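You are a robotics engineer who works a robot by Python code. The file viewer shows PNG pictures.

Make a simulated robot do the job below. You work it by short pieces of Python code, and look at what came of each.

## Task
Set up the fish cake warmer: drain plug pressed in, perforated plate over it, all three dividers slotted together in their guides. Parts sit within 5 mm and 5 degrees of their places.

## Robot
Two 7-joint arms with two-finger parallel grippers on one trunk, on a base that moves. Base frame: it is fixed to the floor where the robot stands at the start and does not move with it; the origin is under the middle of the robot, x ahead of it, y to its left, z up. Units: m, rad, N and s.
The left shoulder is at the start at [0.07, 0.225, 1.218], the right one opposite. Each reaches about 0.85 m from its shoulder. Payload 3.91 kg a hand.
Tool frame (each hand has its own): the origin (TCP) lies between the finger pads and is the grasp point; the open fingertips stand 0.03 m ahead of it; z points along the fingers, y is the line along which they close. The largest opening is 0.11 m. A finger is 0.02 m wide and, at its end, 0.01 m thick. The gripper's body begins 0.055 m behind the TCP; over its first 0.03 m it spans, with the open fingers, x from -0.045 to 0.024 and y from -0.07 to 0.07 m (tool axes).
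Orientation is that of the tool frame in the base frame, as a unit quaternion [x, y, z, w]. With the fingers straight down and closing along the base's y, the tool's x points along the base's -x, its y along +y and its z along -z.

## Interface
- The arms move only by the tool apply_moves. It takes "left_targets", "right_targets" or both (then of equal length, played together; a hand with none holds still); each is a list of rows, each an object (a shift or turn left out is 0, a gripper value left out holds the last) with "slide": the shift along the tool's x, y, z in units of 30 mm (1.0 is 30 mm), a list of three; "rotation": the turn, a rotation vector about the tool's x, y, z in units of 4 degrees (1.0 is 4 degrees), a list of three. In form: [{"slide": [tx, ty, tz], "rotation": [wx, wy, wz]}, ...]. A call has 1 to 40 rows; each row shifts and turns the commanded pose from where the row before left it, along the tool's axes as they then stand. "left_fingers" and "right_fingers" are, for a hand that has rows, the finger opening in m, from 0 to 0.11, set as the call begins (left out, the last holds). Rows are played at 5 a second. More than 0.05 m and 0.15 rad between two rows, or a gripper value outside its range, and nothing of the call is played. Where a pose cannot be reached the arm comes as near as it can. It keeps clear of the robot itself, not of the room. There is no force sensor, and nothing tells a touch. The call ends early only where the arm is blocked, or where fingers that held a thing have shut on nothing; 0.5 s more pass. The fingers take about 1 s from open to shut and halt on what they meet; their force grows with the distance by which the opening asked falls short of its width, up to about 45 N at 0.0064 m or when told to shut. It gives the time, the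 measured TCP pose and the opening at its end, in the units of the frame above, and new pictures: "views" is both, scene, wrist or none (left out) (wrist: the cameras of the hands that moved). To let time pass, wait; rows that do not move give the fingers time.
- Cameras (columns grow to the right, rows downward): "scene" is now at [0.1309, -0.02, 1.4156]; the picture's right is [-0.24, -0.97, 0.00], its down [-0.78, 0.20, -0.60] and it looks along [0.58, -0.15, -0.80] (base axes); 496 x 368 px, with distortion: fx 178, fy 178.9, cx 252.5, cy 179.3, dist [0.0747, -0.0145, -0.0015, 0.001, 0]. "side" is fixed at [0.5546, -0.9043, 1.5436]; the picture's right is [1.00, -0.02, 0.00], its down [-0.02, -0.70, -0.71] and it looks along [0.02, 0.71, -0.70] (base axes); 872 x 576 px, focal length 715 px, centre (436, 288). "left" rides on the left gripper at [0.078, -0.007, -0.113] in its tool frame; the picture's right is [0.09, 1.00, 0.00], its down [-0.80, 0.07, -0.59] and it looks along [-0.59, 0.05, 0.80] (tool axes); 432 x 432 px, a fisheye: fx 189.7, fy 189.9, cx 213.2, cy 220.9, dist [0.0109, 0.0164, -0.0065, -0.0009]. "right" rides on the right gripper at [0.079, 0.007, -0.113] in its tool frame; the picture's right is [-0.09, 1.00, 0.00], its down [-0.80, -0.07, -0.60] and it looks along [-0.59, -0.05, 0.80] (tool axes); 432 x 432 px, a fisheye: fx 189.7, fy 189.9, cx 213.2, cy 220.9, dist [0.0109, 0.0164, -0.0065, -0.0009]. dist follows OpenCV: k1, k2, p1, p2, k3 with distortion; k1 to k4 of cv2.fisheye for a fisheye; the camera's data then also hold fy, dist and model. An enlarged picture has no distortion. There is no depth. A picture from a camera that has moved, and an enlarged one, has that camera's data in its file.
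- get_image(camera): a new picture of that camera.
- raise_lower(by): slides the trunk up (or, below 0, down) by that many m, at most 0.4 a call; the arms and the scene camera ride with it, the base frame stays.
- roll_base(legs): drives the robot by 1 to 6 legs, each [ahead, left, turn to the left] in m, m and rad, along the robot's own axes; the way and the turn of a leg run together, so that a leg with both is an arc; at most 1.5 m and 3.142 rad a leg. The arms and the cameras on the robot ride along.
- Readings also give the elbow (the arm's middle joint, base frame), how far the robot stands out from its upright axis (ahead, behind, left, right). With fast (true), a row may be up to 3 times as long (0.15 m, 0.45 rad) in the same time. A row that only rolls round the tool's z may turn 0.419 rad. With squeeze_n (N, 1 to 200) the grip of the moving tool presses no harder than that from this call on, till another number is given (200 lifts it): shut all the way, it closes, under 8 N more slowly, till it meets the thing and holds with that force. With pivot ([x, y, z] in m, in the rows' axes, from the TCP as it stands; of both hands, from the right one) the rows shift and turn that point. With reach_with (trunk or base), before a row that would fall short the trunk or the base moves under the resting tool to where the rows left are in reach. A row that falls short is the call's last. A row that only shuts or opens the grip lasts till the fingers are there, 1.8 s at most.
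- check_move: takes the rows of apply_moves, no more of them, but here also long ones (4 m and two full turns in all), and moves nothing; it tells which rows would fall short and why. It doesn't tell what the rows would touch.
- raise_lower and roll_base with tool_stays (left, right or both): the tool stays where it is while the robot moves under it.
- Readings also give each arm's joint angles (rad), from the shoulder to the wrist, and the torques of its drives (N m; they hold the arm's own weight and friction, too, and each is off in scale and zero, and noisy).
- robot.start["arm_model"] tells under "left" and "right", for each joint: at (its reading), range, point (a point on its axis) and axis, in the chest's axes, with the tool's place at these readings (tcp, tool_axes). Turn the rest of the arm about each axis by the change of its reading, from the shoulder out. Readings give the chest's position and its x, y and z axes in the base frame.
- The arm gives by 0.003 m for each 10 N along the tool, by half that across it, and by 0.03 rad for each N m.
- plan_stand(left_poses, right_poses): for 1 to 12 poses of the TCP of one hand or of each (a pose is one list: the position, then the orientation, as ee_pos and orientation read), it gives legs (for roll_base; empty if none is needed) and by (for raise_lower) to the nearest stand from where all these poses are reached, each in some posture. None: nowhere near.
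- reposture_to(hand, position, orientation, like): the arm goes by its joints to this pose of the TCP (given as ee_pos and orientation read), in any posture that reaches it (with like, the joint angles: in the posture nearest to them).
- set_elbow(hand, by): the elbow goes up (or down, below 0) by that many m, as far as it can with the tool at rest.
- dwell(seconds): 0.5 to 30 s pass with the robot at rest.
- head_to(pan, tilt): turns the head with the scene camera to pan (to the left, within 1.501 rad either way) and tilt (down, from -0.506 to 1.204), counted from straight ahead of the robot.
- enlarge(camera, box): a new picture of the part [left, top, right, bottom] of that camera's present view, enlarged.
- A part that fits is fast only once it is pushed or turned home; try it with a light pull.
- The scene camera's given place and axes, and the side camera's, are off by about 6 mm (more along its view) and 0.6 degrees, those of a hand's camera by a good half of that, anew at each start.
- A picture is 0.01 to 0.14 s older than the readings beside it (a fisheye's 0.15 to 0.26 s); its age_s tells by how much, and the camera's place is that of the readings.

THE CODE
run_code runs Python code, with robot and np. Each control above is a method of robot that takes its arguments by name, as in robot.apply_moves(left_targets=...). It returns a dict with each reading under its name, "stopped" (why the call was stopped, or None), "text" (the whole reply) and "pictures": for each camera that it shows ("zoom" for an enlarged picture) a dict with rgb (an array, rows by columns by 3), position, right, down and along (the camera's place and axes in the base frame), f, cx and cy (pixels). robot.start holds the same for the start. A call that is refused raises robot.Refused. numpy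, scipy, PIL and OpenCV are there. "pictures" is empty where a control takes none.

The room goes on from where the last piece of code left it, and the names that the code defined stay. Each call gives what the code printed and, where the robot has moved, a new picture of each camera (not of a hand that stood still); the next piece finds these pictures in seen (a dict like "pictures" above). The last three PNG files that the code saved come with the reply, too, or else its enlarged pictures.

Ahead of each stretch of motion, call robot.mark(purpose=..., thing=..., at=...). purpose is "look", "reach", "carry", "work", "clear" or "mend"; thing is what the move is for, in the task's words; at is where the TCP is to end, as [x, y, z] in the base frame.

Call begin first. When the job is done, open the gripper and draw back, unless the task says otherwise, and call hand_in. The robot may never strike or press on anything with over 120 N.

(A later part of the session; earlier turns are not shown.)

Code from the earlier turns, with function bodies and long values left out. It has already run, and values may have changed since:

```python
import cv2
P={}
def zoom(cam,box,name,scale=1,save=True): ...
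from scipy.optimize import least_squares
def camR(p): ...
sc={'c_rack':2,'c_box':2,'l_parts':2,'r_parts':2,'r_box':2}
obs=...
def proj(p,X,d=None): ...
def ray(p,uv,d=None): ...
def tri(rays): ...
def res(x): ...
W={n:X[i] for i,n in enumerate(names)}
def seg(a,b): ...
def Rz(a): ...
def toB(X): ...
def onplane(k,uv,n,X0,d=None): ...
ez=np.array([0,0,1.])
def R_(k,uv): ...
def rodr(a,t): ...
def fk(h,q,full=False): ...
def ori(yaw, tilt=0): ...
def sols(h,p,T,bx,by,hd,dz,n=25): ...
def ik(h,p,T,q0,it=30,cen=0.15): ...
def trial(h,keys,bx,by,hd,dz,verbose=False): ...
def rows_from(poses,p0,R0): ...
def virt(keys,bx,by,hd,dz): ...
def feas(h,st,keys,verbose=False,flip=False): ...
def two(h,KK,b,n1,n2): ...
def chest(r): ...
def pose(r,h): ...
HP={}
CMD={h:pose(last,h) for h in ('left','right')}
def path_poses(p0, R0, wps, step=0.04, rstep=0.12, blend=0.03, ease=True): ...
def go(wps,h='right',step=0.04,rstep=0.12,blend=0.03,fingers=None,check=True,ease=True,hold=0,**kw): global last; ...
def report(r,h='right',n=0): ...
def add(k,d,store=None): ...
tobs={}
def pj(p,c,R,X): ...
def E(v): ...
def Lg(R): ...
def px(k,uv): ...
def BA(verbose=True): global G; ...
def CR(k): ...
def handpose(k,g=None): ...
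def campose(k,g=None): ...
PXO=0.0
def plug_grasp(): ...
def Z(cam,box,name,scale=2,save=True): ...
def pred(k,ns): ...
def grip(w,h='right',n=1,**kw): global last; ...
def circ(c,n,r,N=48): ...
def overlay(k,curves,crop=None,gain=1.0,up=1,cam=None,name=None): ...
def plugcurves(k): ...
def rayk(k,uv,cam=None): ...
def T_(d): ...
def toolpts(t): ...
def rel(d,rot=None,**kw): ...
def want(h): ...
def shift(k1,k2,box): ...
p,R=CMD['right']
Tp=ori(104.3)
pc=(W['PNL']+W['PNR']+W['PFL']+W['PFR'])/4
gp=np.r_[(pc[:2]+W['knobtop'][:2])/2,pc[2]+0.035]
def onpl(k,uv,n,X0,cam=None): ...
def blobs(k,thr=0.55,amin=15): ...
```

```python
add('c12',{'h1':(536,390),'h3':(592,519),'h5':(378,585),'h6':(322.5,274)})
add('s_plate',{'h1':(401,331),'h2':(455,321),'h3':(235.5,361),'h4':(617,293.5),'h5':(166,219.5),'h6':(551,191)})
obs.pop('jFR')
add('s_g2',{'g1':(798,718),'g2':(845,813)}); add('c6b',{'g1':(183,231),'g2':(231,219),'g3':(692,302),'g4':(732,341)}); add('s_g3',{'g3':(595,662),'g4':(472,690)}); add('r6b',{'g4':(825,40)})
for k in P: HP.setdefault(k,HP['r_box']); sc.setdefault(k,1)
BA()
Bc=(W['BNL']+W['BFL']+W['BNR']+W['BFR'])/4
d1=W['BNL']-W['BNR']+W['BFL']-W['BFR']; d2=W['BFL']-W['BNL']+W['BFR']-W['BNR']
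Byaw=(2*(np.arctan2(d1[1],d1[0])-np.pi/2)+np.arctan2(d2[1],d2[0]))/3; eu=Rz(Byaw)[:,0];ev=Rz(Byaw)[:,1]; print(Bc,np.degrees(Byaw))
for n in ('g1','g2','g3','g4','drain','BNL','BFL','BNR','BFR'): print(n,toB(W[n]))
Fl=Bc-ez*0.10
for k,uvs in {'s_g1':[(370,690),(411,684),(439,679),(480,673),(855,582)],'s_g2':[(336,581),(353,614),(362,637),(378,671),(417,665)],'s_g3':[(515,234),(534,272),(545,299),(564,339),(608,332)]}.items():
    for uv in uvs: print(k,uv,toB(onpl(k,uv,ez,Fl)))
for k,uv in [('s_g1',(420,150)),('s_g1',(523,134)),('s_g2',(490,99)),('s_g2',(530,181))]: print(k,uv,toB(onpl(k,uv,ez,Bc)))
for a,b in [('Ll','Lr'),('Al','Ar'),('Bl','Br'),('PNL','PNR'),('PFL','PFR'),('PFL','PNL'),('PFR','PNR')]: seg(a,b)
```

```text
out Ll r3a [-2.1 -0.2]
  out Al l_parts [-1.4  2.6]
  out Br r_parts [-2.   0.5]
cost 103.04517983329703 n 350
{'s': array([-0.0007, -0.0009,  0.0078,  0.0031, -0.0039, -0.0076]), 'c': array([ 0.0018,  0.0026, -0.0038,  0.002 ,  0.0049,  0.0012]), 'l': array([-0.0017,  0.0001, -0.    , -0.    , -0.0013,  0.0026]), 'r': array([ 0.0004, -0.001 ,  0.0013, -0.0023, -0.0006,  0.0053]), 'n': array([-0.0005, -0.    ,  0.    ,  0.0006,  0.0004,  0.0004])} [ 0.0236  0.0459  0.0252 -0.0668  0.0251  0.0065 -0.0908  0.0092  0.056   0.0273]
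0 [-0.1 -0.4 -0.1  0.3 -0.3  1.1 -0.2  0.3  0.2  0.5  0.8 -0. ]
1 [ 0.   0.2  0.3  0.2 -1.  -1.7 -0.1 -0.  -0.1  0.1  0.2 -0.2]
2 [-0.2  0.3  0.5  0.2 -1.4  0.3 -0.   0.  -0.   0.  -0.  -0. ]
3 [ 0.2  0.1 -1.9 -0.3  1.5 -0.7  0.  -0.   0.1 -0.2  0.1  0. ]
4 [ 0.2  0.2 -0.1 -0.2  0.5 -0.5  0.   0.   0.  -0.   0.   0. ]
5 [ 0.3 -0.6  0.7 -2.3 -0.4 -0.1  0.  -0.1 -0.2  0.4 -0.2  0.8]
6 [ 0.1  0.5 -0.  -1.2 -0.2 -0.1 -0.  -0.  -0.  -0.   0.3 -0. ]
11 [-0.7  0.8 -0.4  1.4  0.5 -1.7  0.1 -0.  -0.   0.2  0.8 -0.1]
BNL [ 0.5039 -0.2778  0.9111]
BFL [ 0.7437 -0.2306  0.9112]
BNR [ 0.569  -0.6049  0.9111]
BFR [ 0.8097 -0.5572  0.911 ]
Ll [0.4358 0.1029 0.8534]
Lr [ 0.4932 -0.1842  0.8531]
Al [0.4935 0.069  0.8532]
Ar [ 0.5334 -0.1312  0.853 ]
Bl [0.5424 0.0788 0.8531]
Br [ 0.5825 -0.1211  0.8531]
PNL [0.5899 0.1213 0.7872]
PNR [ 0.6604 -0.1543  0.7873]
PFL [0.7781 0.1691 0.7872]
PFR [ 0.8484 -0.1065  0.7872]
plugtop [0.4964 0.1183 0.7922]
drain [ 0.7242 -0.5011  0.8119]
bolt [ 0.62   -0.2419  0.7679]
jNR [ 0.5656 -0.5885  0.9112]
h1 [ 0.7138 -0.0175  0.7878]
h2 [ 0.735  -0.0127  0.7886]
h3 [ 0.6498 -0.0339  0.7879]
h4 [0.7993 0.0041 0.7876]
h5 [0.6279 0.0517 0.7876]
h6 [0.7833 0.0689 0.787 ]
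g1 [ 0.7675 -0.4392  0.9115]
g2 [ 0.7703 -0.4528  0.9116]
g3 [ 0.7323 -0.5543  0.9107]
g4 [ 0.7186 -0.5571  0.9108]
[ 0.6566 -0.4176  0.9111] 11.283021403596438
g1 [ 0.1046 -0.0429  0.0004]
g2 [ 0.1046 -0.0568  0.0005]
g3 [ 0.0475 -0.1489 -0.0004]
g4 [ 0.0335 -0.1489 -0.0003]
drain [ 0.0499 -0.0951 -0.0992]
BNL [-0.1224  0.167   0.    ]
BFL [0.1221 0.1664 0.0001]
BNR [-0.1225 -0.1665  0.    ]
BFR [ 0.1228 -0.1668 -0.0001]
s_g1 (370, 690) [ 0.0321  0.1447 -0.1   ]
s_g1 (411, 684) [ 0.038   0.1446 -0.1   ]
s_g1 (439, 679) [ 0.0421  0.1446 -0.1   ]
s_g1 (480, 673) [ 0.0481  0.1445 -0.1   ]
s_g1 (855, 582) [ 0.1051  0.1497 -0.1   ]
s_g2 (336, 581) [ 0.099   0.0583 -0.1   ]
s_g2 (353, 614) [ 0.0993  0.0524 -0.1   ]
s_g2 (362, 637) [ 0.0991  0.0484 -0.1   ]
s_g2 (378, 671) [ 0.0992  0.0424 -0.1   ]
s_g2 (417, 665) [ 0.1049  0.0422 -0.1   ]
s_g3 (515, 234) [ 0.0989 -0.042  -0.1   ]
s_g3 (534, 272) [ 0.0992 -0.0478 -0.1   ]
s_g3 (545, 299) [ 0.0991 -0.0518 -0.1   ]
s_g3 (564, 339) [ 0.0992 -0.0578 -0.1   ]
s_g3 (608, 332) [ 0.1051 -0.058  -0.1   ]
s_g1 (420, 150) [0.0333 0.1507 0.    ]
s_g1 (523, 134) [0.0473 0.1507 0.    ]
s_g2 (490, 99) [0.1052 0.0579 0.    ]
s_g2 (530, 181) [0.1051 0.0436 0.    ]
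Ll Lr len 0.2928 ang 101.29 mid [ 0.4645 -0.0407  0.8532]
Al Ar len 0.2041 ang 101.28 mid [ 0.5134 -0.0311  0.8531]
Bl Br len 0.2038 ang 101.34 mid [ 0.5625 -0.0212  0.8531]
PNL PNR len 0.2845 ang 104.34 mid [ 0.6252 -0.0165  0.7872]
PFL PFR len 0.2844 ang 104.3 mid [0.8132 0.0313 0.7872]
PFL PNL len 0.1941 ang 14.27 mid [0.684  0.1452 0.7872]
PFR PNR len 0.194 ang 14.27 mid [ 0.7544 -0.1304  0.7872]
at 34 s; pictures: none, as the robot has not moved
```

```python
pc=(W['PNL']+W['PNR']+W['PFL']+W['PFR'])/4
p0=CMD['right'][0]; Tb=ori(np.degrees(Byaw)+90)
hz=p0[2]-pc[2]
robot.mark(purpose='carry',thing='perforated plate',at=[float(Bc[0]),float(Bc[1]),float(Bc[2]-0.1+0.0255+hz)])
go([([p0[0],p0[1],0.995],Tp),([Bc[0],Bc[1],0.995],Tb),([Bc[0],Bc[1],0.982],Tb)],blend=0.03,step=0.035)
capn=12
def Bw(u,v,z=0): return Bc+Rz(Byaw)@np.array([u,v,z])
def rect(a,b,z): return [Bw(a,b,z),Bw(a,-b,z),Bw(-a,-b,z),Bw(-a,b,z),Bw(a,b,z)]
Z('right',[125,95,305,245],'r13',2,False); Z('side',[370,240,710,565],'s13',1.7,False); Z('scene',[290,130,416,228],'c13',3,False)
for k in ('s13','c13'): overlay(k,[(rect(0.123,0.167,0),(255,255,0)),(rect(0.097,0.142,0.982-hz-Bc[2]),(0,255,0))])
```

```text
t 39.4 rows 20 stop None pos [ 0.6551 -0.418   0.982 ] err mm [-1.5 -0.4  0. ] rot deg [0.2  0.43 0.  ] w 0.0192 
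  q [1.969, 1.18, -2.255, 1.297, -1.307, 0.23, 0.056] tau [15.09, -6.86, 8.03, -2.44, 0.01, -0.06, 0.11] chest [0.1083, 0.025, 1.2777]
r13 1.88 times; it has an f, cx and cy of its own (432, 432, 3) 356.3 210.7 342.7
s13 1.77 times; it has an f, cx and cy of its own (576, 872, 3) 1267.7 251.7 85.1
c13 3.82 times; it has an f, cx and cy of its own (369, 496, 3) 679.2 -119.6 185.0
at 39 s; pictures: scene, right, side, s13_o.png, c13_o.png
```

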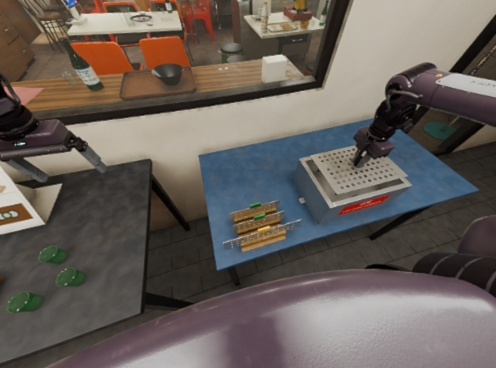

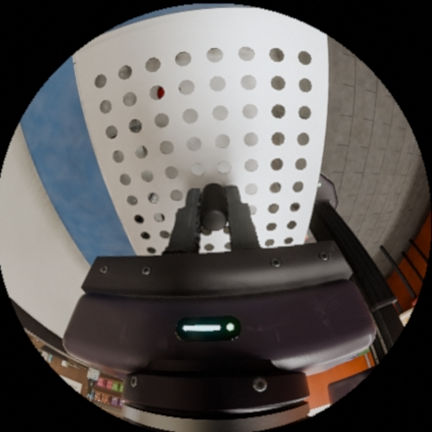

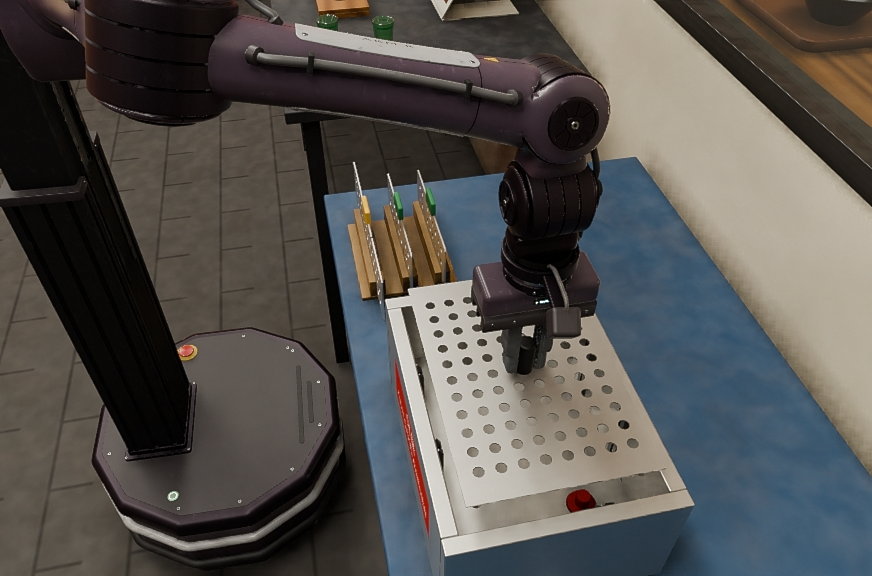

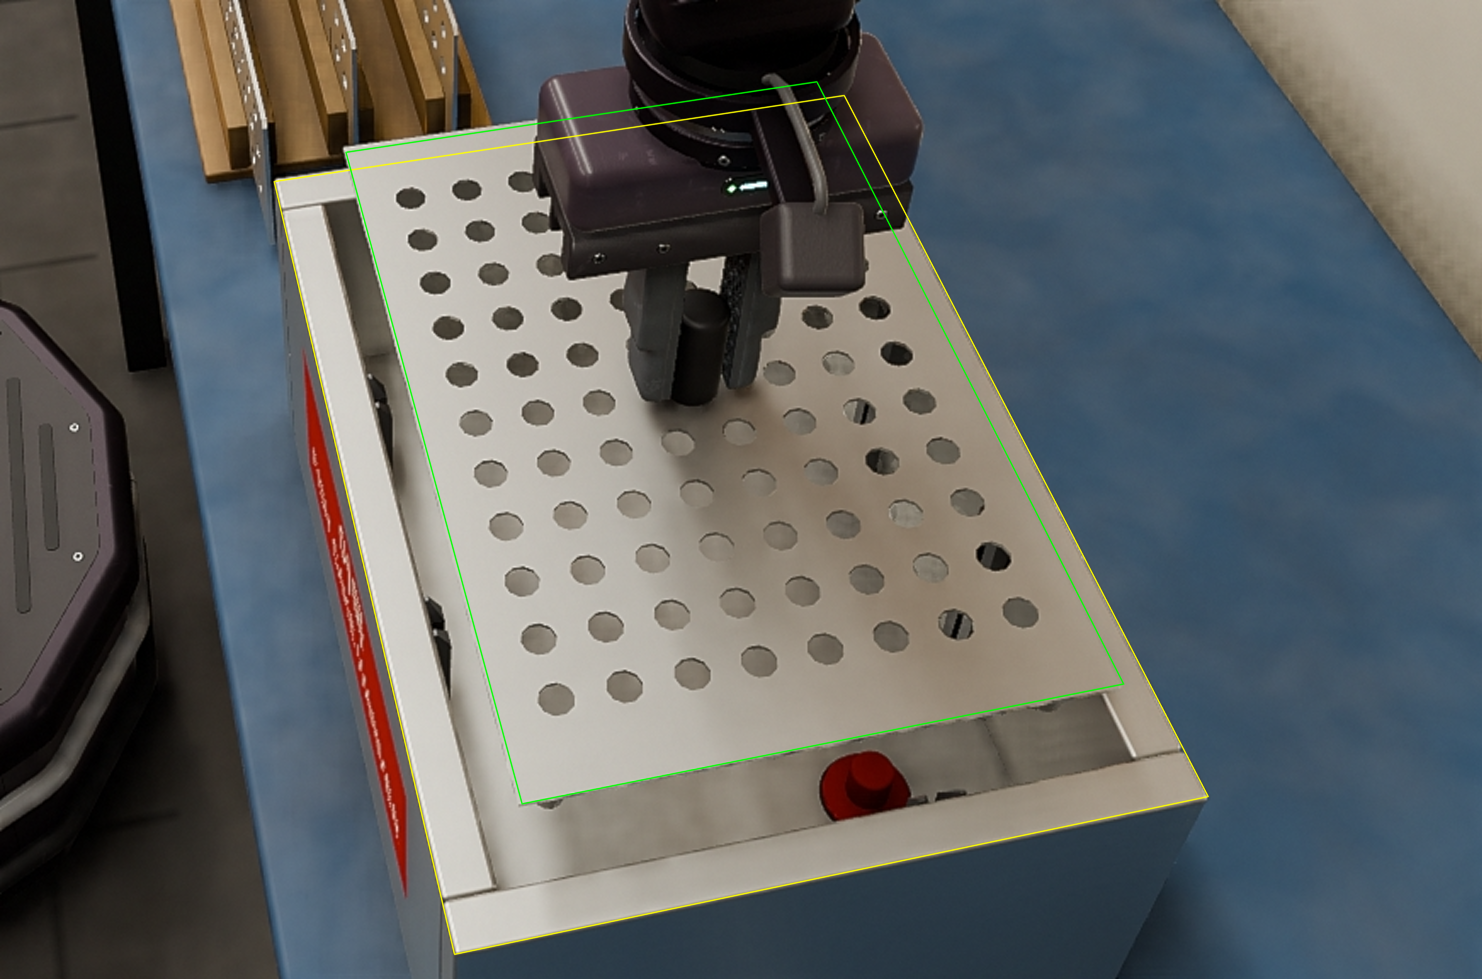

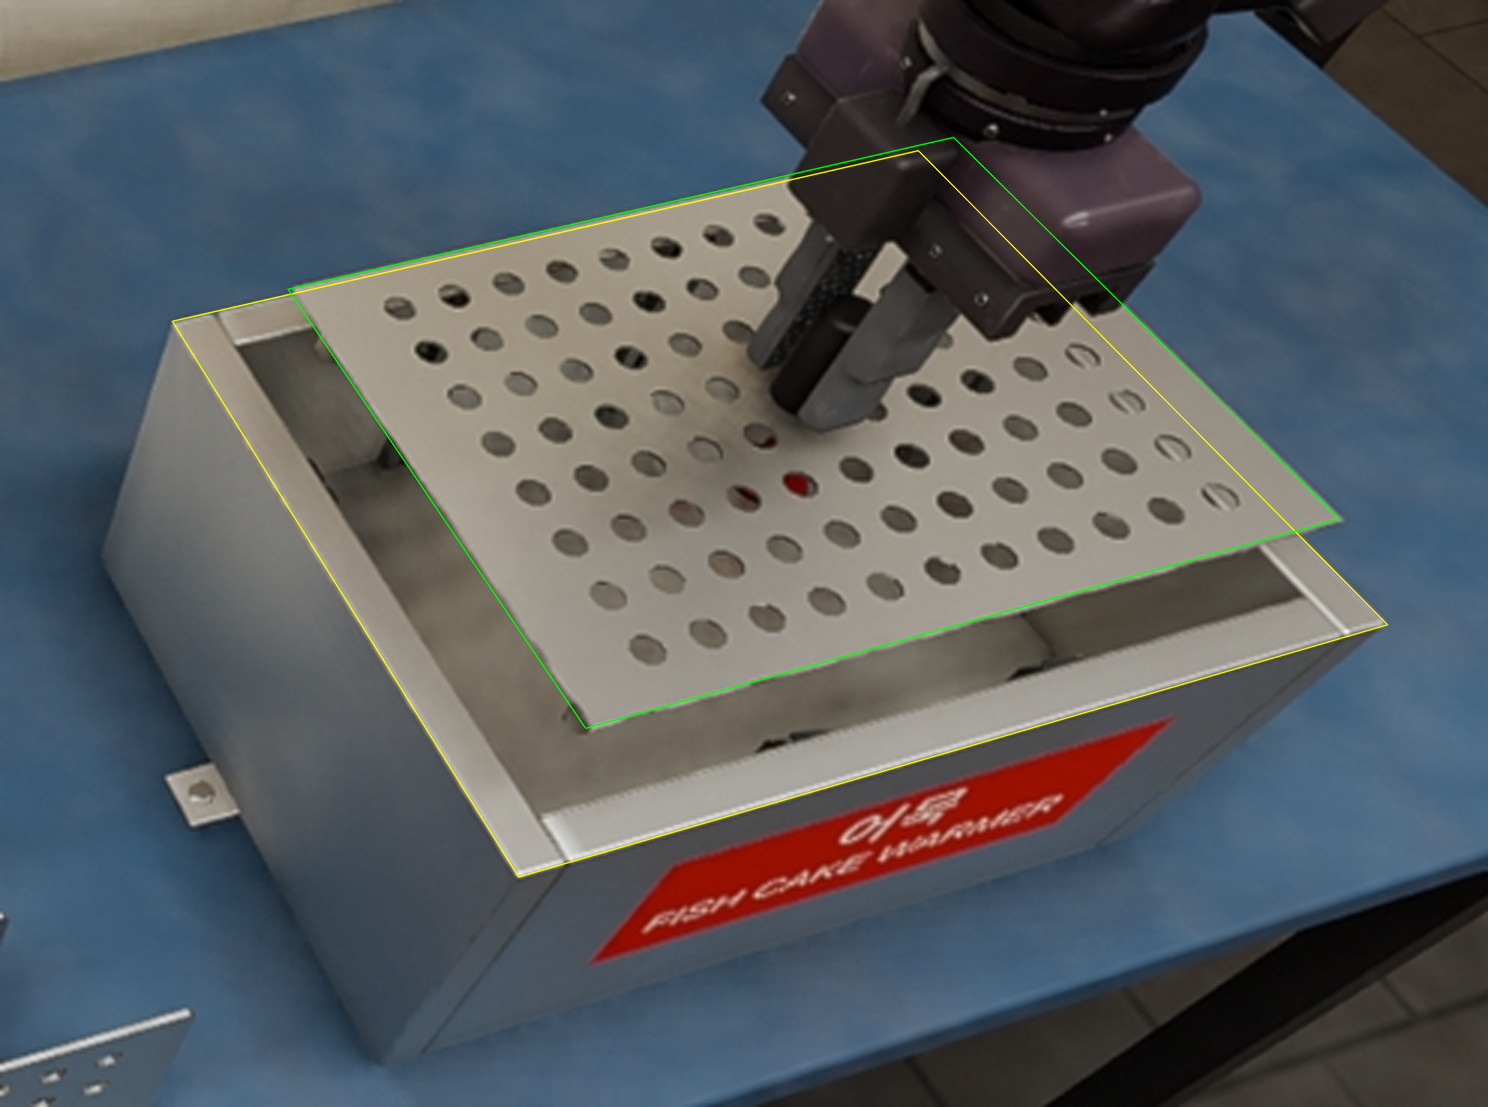

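```python
def regcam(k,pts):
    c0,R0=campose(k)
    def res(d):
        r=[(pj(P[k],c0+d[:3],E(d[3:])@R0,W[n])[0]-px(k,uv))/0.4 for n,uv in pts.items()]
        return np.r_[np.ravel(r),d[:3]/0.0005,d[3:]/0.0015]
    s=least_squares(res,np.zeros(6),x_scale=0.001); print('reg',k,(s.x*1000).round(1),s.fun[:-6].round(1))
    return c0+s.x[:3],E(s.x[3:])@R0
def fitpose(items,p0,R0,cams={},rs=0.02):
    def res(d):
        r=[]
        for k,X,uv in items:
            c,R=cams.get(k) or campose(k); Y=p0+d[:3]+E(d[3:])@R0@np.array(X)
            r+=list((pj(P[k],c,R,Y)[0]-px(k,uv))*((Y-c)@R[:,2])/P[k]['f']/0.0003)
        return np.r_[r,d[3:]/rs]
    s=least_squares(res,np.zeros(6),x_scale=0.001)
    print('fit: pos in box mm',(toB(p0+s.x[:3])*1000).round(1),'rot about u,v,z deg',np.degrees(Rz(Byaw).T@s.x[3:]).round(2),'res mm',(s.fun[:-3]*0.3).round(1))
    return p0+s.x[:3],s.x[3:]
cam=regcam('c13',{'BNL':(519,876),'BFL':(174,322),'BNR':(1385,623),'bolt':(202,793)})
pp,pr=fitpose([('s13',(-.077,.108,0),(410.5,198)),('s13',(-.077,-.112,0),(556,699)),('s13',(.077,-.112,0),(1020,612)),('s13',(.077,.020,0),(875,308)),('s13',(-.097,.142,0),(344,147)),('s13',(-.097,-.142,0),(518,804)),
('c13',(-.077,.108,0),(647,650)),('c13',(-.077,-.112,0),(1220,496)),('c13',(.077,.108,0),(399,308)),('c13',(-.097,.142,0),(590,727)),('c13',(-.097,-.142,0),(1343,520)),('c13',(.077,-.046,0),(768,224))],Bw(0,0,0.036),Rz(Byaw),{'c13':cam})
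```

```text
reg c13 [ 0.2  0.  -0.2  0.  -0.1 -0.4] [-1.4 -0.8  0.3  0.3 -0.   0.2  1.3  0.4]
fit: pos in box mm [-1.   0.9 36.6] rot about u,v,z deg [0.43 0.34 0.03] res mm [-0.1  0.7  0.3  0.6  0.1  0.4 -0.3  0.2 -0.7 -0.5 -0.  -1.1  0.1 -0.3  0.4 -0.4  0.2  0.  -0.5  0.  -0.9  0.   0.5 -0.1]
at 39 s; pictures: none, as the robot has not moved
```

```python
rel(0.0007*eu-0.0007*ev+[0,0,-0.034],rot=-0.25*eu-0.15*ev,step=0.015)
capn=13
Z('right',[125,95,305,245],'r14',2,False); Z('side',[370,265,710,565],'s14',1.7,False); Z('scene',[290,130,416,228],'c14',3,False)
for k in ('s14','c14'): overlay(k,[])
def predB(k,pts,cam=None):
    c,R=cam or campose(k); print(k,[(p_,((pj(P[k],c,R,Bw(*p_))[0]+PXO)*sc[k]-0.5).round(1).tolist()) for p_ in pts])
for k in ('s14','c14'): predB(k,[(-.077,.108,.0026),(-.077,-.112,.0026),(.077,-.112,.0026),(.077,.108,.0026)])
```

```text
t 40.9 rows 5 stop None pos [ 0.6562 -0.4192  0.9476] err mm [-1.2 -1.  -0.4] rot deg [-0.02  0.09 -0.16] w 0.0192 
  q [1.874, 1.166, -2.251, 1.283, -1.213, 0.218, 0.077] tau [16.07, -4.62, 7.89, -2.11, 0.06, -0.19, 0.23] chest [0.1084, 0.0249, 1.2777]
r14 1.88 times; it has an f, cx and cy of its own (432, 432, 3) 356.3 210.7 342.7
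s14 1.92 times; it has an f, cx and cy of its own (576, 872, 3) 1373.3 236.3 44.2
c14 3.82 times; it has an f, cx and cy of its own (369, 496, 3) 679.2 -119.6 185.0
s14 [((-0.077, 0.108, 0.0026), [386.4, 204.0]), ((-0.077, -0.112, 0.0026), [540.6, 740.5]), ((0.077, -0.112, 0.0026), [1027.0, 644.9]), ((0.077, 0.108, 0.0026), [791.1, 139.9])]
c14 [((-0.077, 0.108, 0.0026), [605.0, 706.1]), ((-0.077, -0.112, 0.0026), [1160.9, 552.5]), ((0.077, -0.112, 0.0026), [878.1, 249.5]), ((0.077, 0.108, 0.0026), [372.8, 369.7])]
at 41 s; pictures: scene, right, side, s14_o.png, c14_o.png
```

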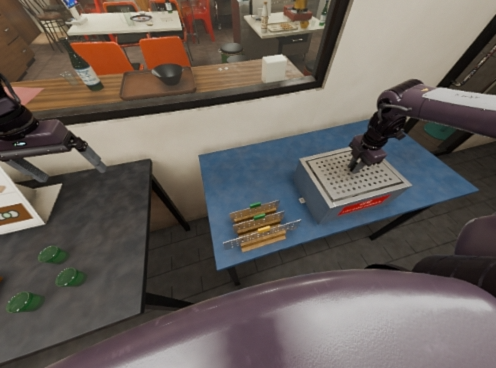

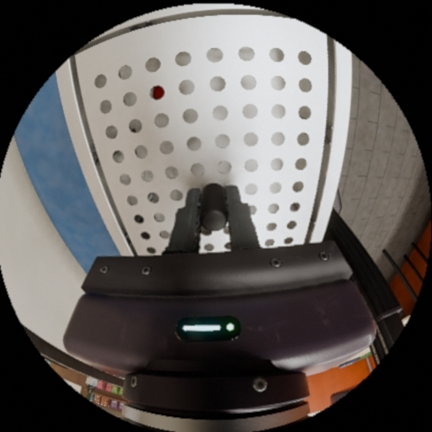

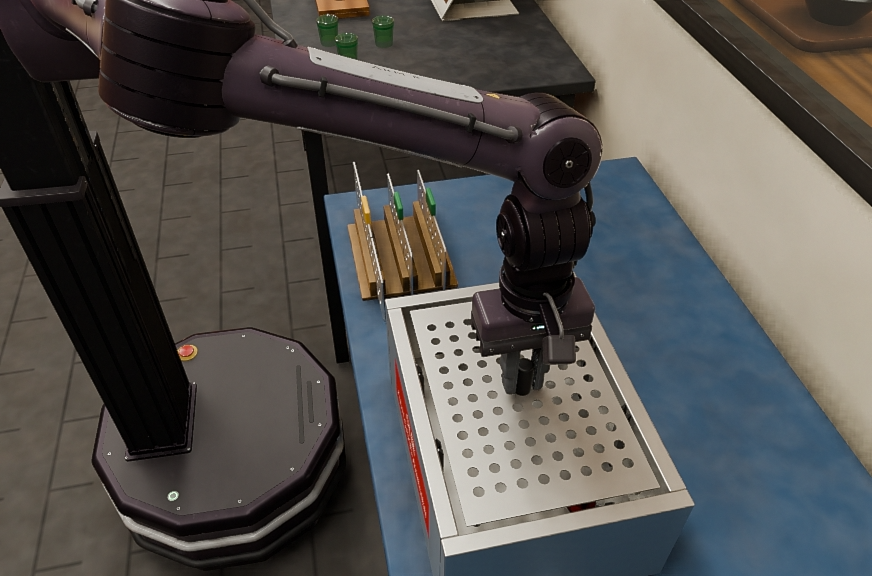

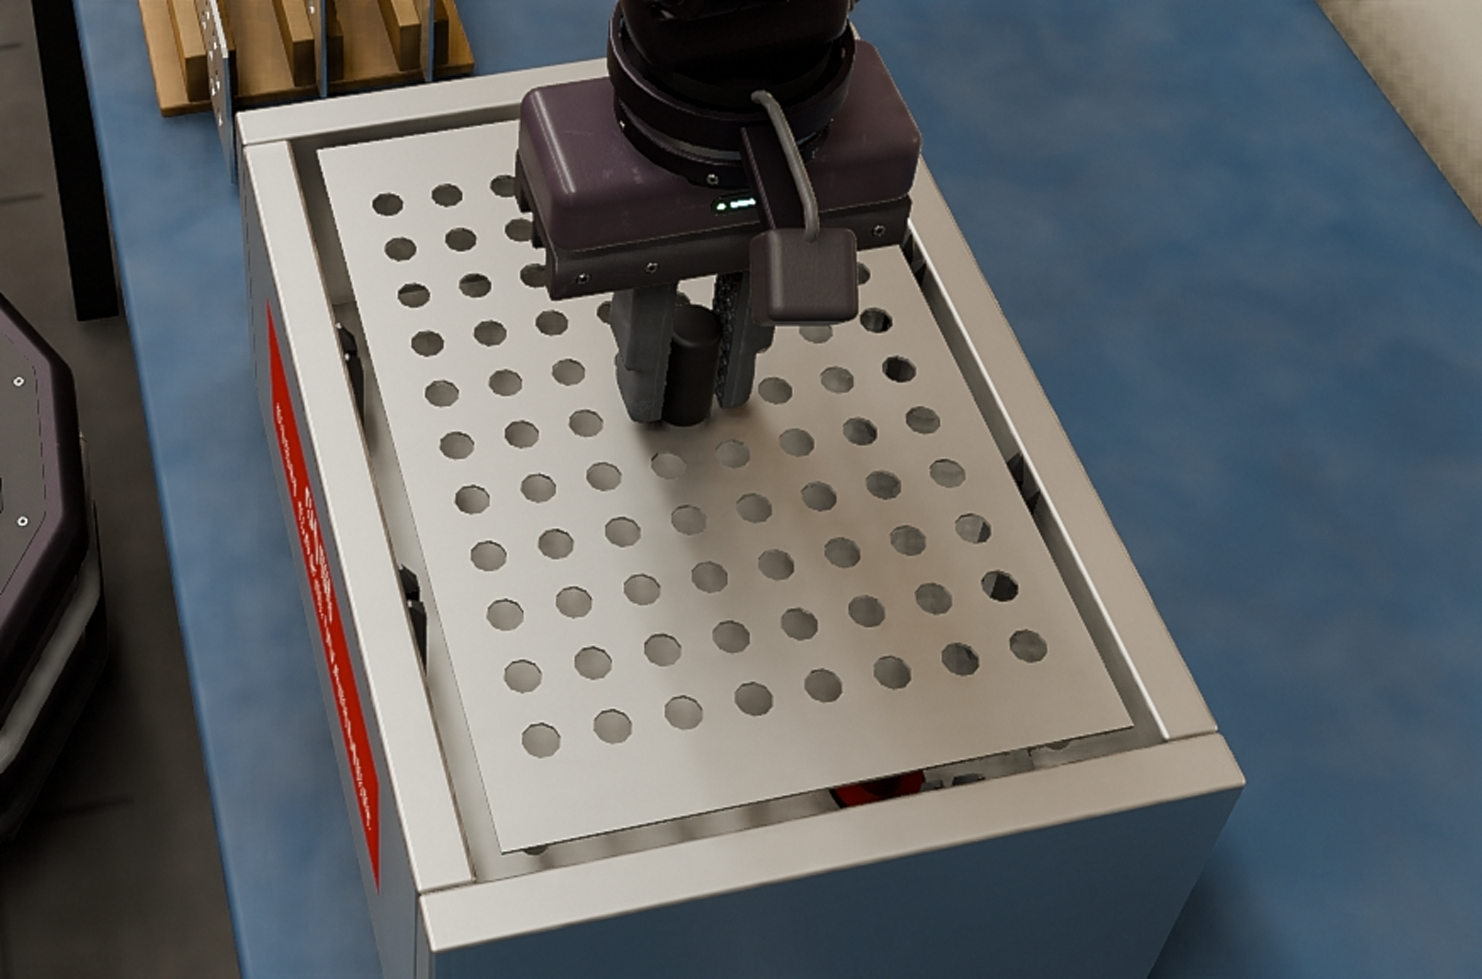

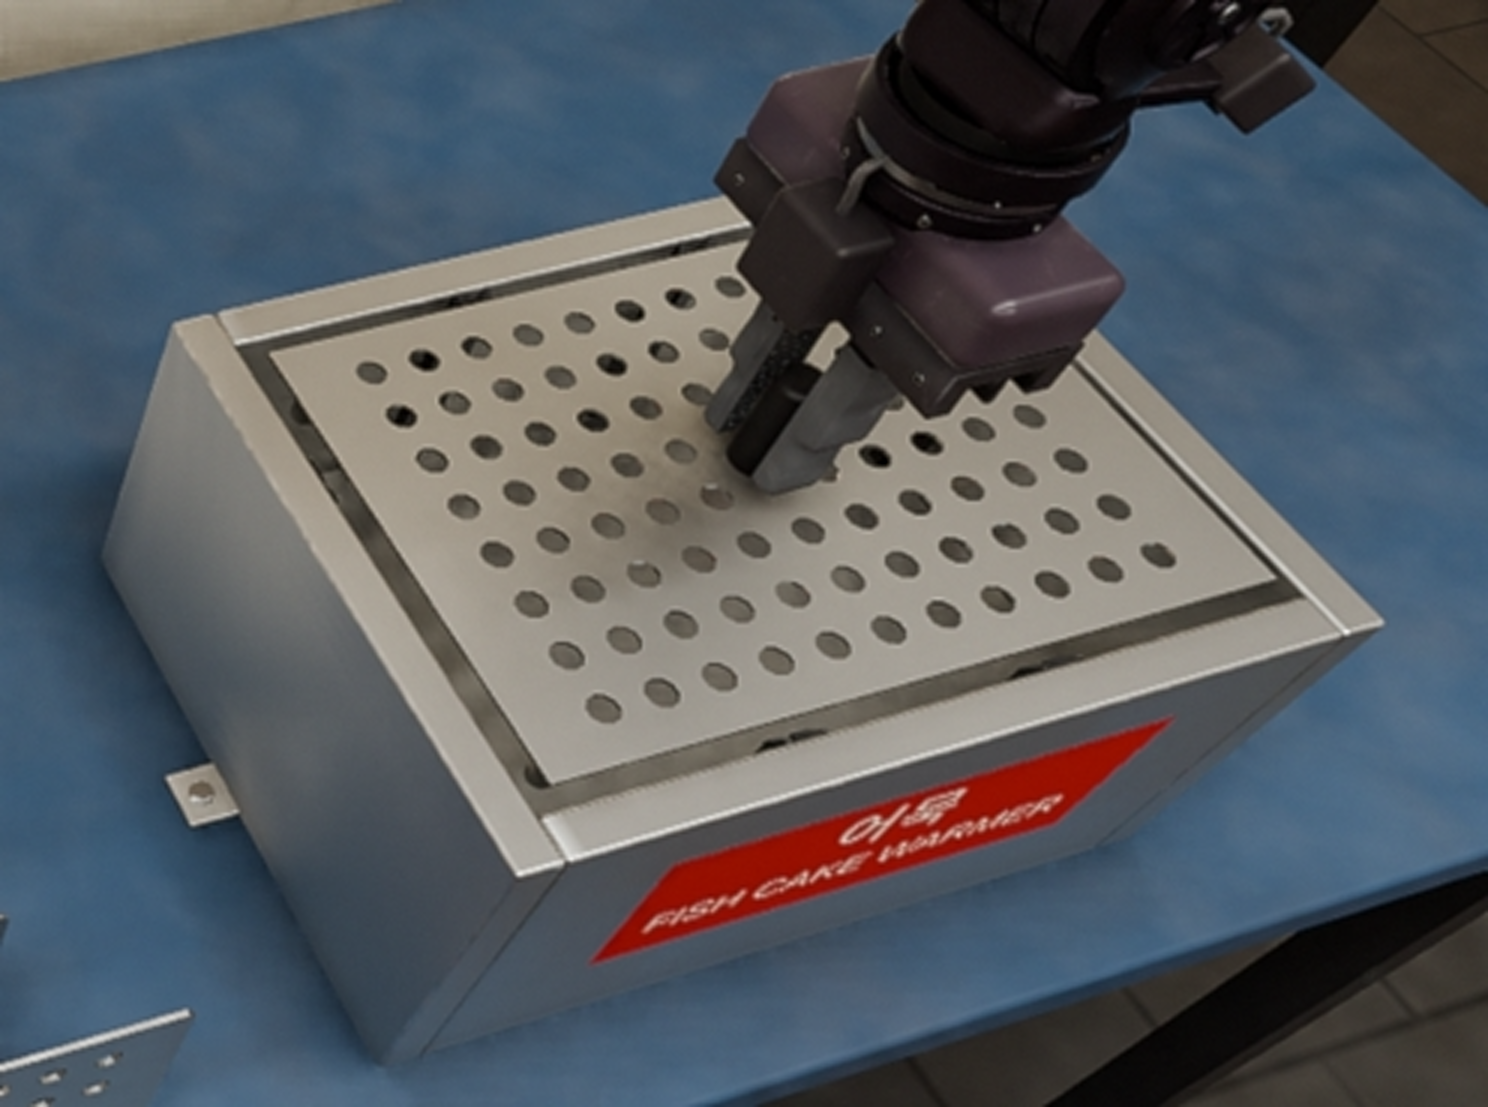

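```python
rel([0,0,-0.078],step=0.013)
capn=14
Z('right',[125,95,305,245],'r15',2,False); Z('side',[370,265,710,565],'s15',1.7,False); Z('scene',[290,130,416,228],'c15',3,False)
for k in ('s15','c15'): overlay(k,[])
for k in ('s15','c15'): predB(k,[(-.077,.108,-.0745),(-.077,-.068,-.0745),(.077,-.068,-.0745),(.077,.064,-.0745),(-.011,.064,-.0745)])
```

```text
t 42.7 rows 8 stop None pos [ 0.6574 -0.4168  0.8724] err mm [-0.   1.4  2.4] rot deg [-0.02  0.09 -0.16] w 0.0192 
  q [1.585, 1.1, -2.14, 1.162, -1.051, 0.213, 0.08] tau [13.67, -0.61, 5.13, -1.61, -0.28, 0.37, 0.15] chest [0.1076, 0.0249, 1.2794]
r15 1.88 times; it has an f, cx and cy of its own (432, 432, 3) 356.3 210.7 342.7
s15 1.92 times; it has an f, cx and cy of its own (576, 872, 3) 1373.3 236.3 44.2
c15 3.82 times; it has an f, cx and cy of its own (369, 496, 3) 679.2 -119.6 185.0
s15 [((-0.077, 0.108, -0.0745), [386.8, 339.3]), ((-0.077, -0.068, -0.0745), [496.7, 743.0]), ((0.077, -0.068, -0.0745), [933.0, 657.5]), ((0.077, 0.064, -0.0745), [804.8, 361.1]), ((-0.011, 0.064, -0.0745), [582.6, 399.7])]
c15 [((-0.077, 0.108, -0.0745), [520.2, 824.3]), ((-0.077, -0.068, -0.0745), [935.2, 705.9]), ((0.077, -0.068, -0.0745), [694.6, 407.2]), ((0.077, 0.064, -0.0745), [412.7, 477.4]), ((-0.011, 0.064, -0.0745), [529.3, 649.4])]
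at 43 s; pictures: scene, right, side, s15_o.png, c15_o.png
```

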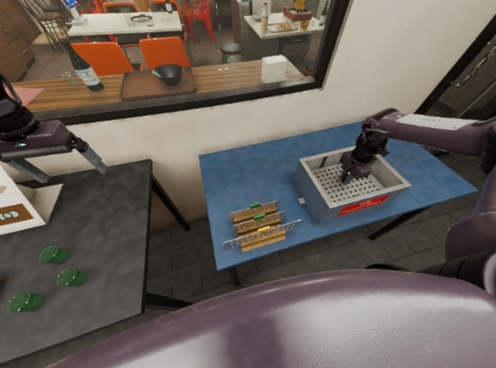

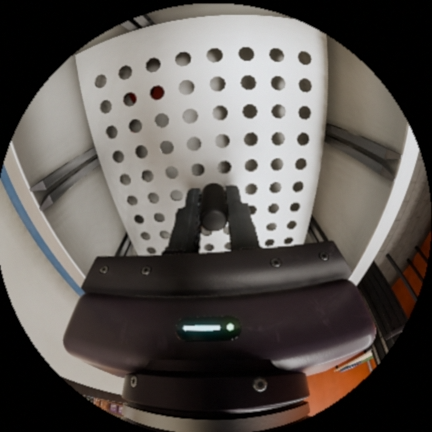

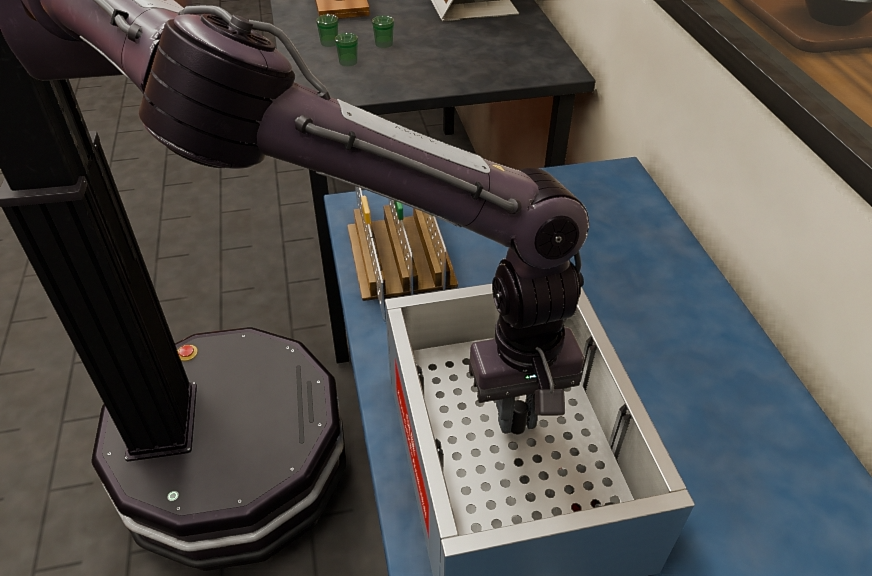

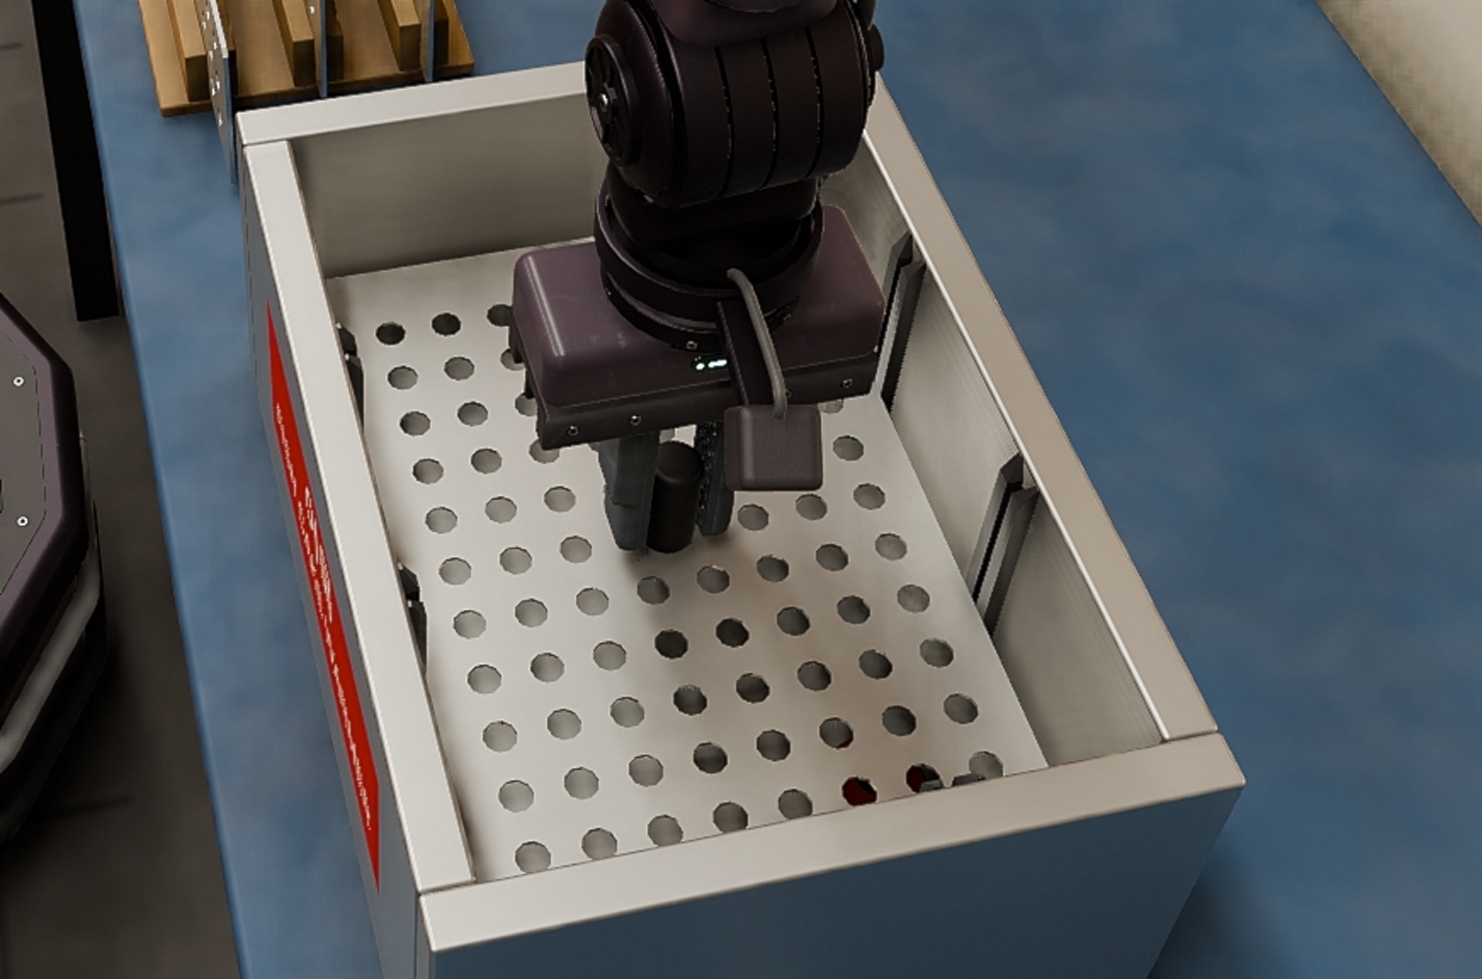

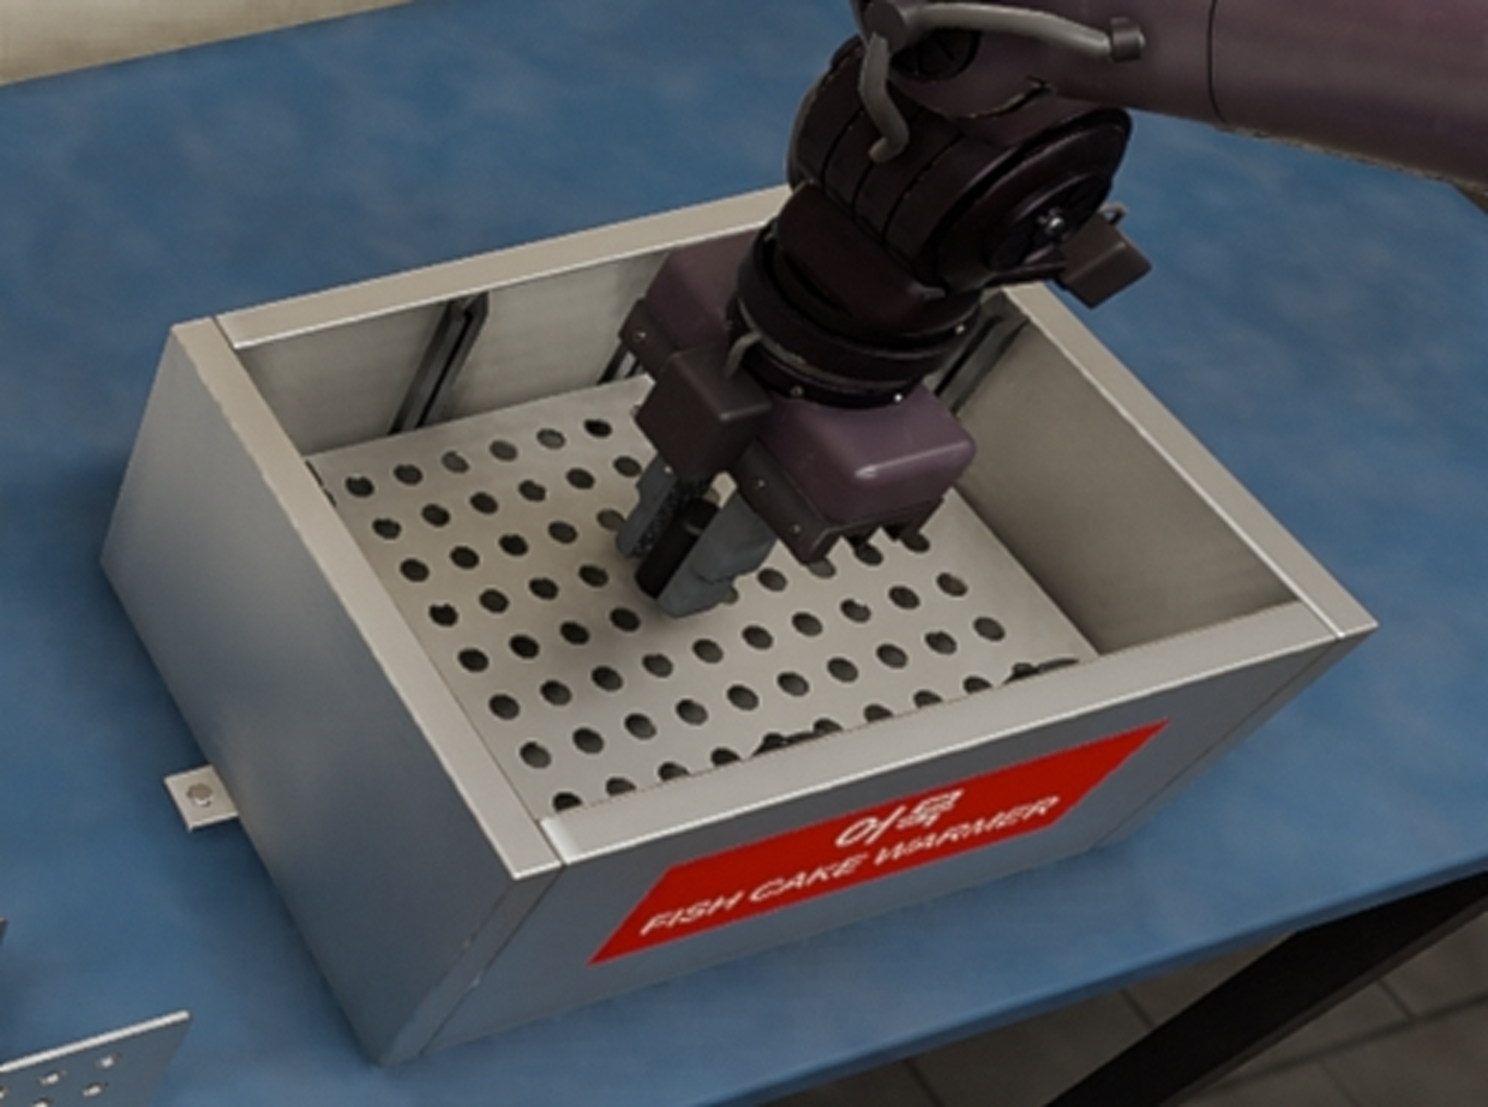

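```python
cam=regcam('c15',{'BNL':(514,879),'BFL':(172,325),'BNR':(1379,625),'bolt':(199.5,795.5)})
pp,pr=fitpose([('s15',(-.077,.108,0),(389.5,333.5)),('s15',(-.077,-.068,0),(499.5,736)),('s15',(.077,-.068,0),(936,652.5)),('s15',(.077,.020,0),(848,447.5)),('s15',(.077,-.09,0),(960.5,708.5)),
('c15',(-.033,.086,0),(504,706)),('c15',(-.033,-.112,0),(952,584.5)),('c15',(.077,.086,0),(359.5,486)),('c15',(.077,-.024,0),(597.5,427.5))],Bw(0,0,-0.0745),Rz(Byaw),{'c15':cam})
# plate legs at the start: height of the plate top over the table
print('box foot',T_({'c_box':(302,700),'r_box':(714,224)}),'plug total', W['plugtop'][2]-0.031, 'plate top', pc[2])
print('table corner',T_({'l_parts':(805,151),'r_parts':(683,63),'s_rack':(162,153),'r3a':(663,553)}))
```

```text
reg c15 [ 0.3 -0.2 -0.2 -0.1 -0.1 -0.6] [-0.3 -1.6 -0.   0.7 -0.6  0.8  1.5  0.1]
fit: pos in box mm [  1.4   1.3 -73.4] rot about u,v,z deg [ 0.13  0.13 -0.06] res mm [ 0.2 -0.1  0.1  0.2 -0.1 -0.1 -0.2  0.1 -0.2 -0.  -0.   0.   0.1 -0.1 -0.1 -0.  -0.  -0.2]
tri [ 0.5045 -0.278   0.7633] [1.59, 1.59]
box foot [ 0.5045 -0.278   0.7633] plug total 0.7612171805476149 plate top 0.7872284116910626
tri [0.3737 0.1344 0.7623] [0.51, 0.36, 0.12, 0.95]
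table corner [0.3737 0.1344 0.7623]
at 43 s; pictures: none, as the robot has not moved
```

```python
p,R=CMD['right']
robot.mark(purpose='clear',thing='perforated plate',at=[float(p[0]),float(p[1]),float(p[2]+0.12)])
grip(0.036)
last=robot.raise_lower(by=0.12); CMD['right']=(p+[0,0,0.12],R); report(last)
gL=np.r_[((W['Ll']+W['Lr'])/2)[:2],0.877]
robot.mark(purpose='reach',thing='long divider',at=[float(a) for a in gL])
go([([gL[0],gL[1],0.96],Tb),(gL+[0,0,0.04],Tb)],blend=0.04,step=0.045)
capn=15
Z('right',[125,60,305,245],'r16'); Z('side',[310,95,450,245],'s16',1.5); Z('scene',[205,195,310,280],'c16')
pred('s16','S1 S2 S3 S4 LED'); pred('c16','Ll Lr Al Ar Bl Br')
print(robot.check_move(right_targets=rows_from([(gL,Tb),(gL+[0,0,0.16],Tb),(Bw(0.04,0,0.135),Tb),(Bw(0.04,0,0.035),Tb)],*CMD['right']))['text'])
```

```text
t 44.5 rows 0 stop None pos [ 0.6573 -0.4165  0.8693] err mm [-0.1  1.7 -0.7] rot deg [ 0.14  0.11 -0.16] w 0.0365 
  q [1.578, 1.096, -2.14, 1.157, -1.044, 0.216, 0.08] tau [13.2, -1.07, 5.52, -2.18, 0.06, 0.02, 0.14] chest [0.1077, 0.0251, 1.2793]
t 46.5 rows 0 stop None pos [ 0.6575 -0.4168  0.988 ] err mm [ 0.1  1.4 -2. ] rot deg [-0.03  0.25 -0.16] w 0.0365 
  q [1.6, 1.096, -2.169, 1.164, -1.038, 0.225, 0.087] tau [13.87, -0.85, 5.69, -1.51, -0.08, -0.19, 0.25] chest [0.1087, 0.0255, 1.3973]
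t 50.1 rows 13 stop None pos [ 0.4673 -0.04    0.9164] err mm [ 2.8  0.7 -0.6] rot deg [-0.23 -0.1  -0.25] w 0.0365 
  q [1.323, 0.564, -2.053, 1.85, -1.026, -0.368, 1.199] tau [13.45, 0.39, 5.41, 3.07, 0.1, -0.1, 0.16] chest [0.1077, 0.0262, 1.3968]
r16 1.65 times; it has an f, cx and cy of its own (432, 432, 3) 313.5 210.6 387.9
s16 3.84 times; it has an f, cx and cy of its own (576, 872, 3) 2746.6 651.0 741.1
c16 4.45 times; it has an f, cx and cy of its own (369, 496, 3) 792.6 226.2 -69.3
s16 {'S1': [374.0, 353.0], 'S2': [461.0, 343.0], 'S3': [670.0, 318.0], 'S4': [755.0, 308.0], 'LED': [533.0, 250.0]}
c16 {'Ll': [231.0, 502.0], 'Lr': [828.0, 320.0], 'Al': [302.0, 368.0], 'Ar': [703.0, 252.0], 'Bl': [278.0, 272.0], 'Br': [666.0, 163.0]}
every row is in reach
at 50 s; pictures: scene, right, left, side, r16.png, s16.png, c16.png
```

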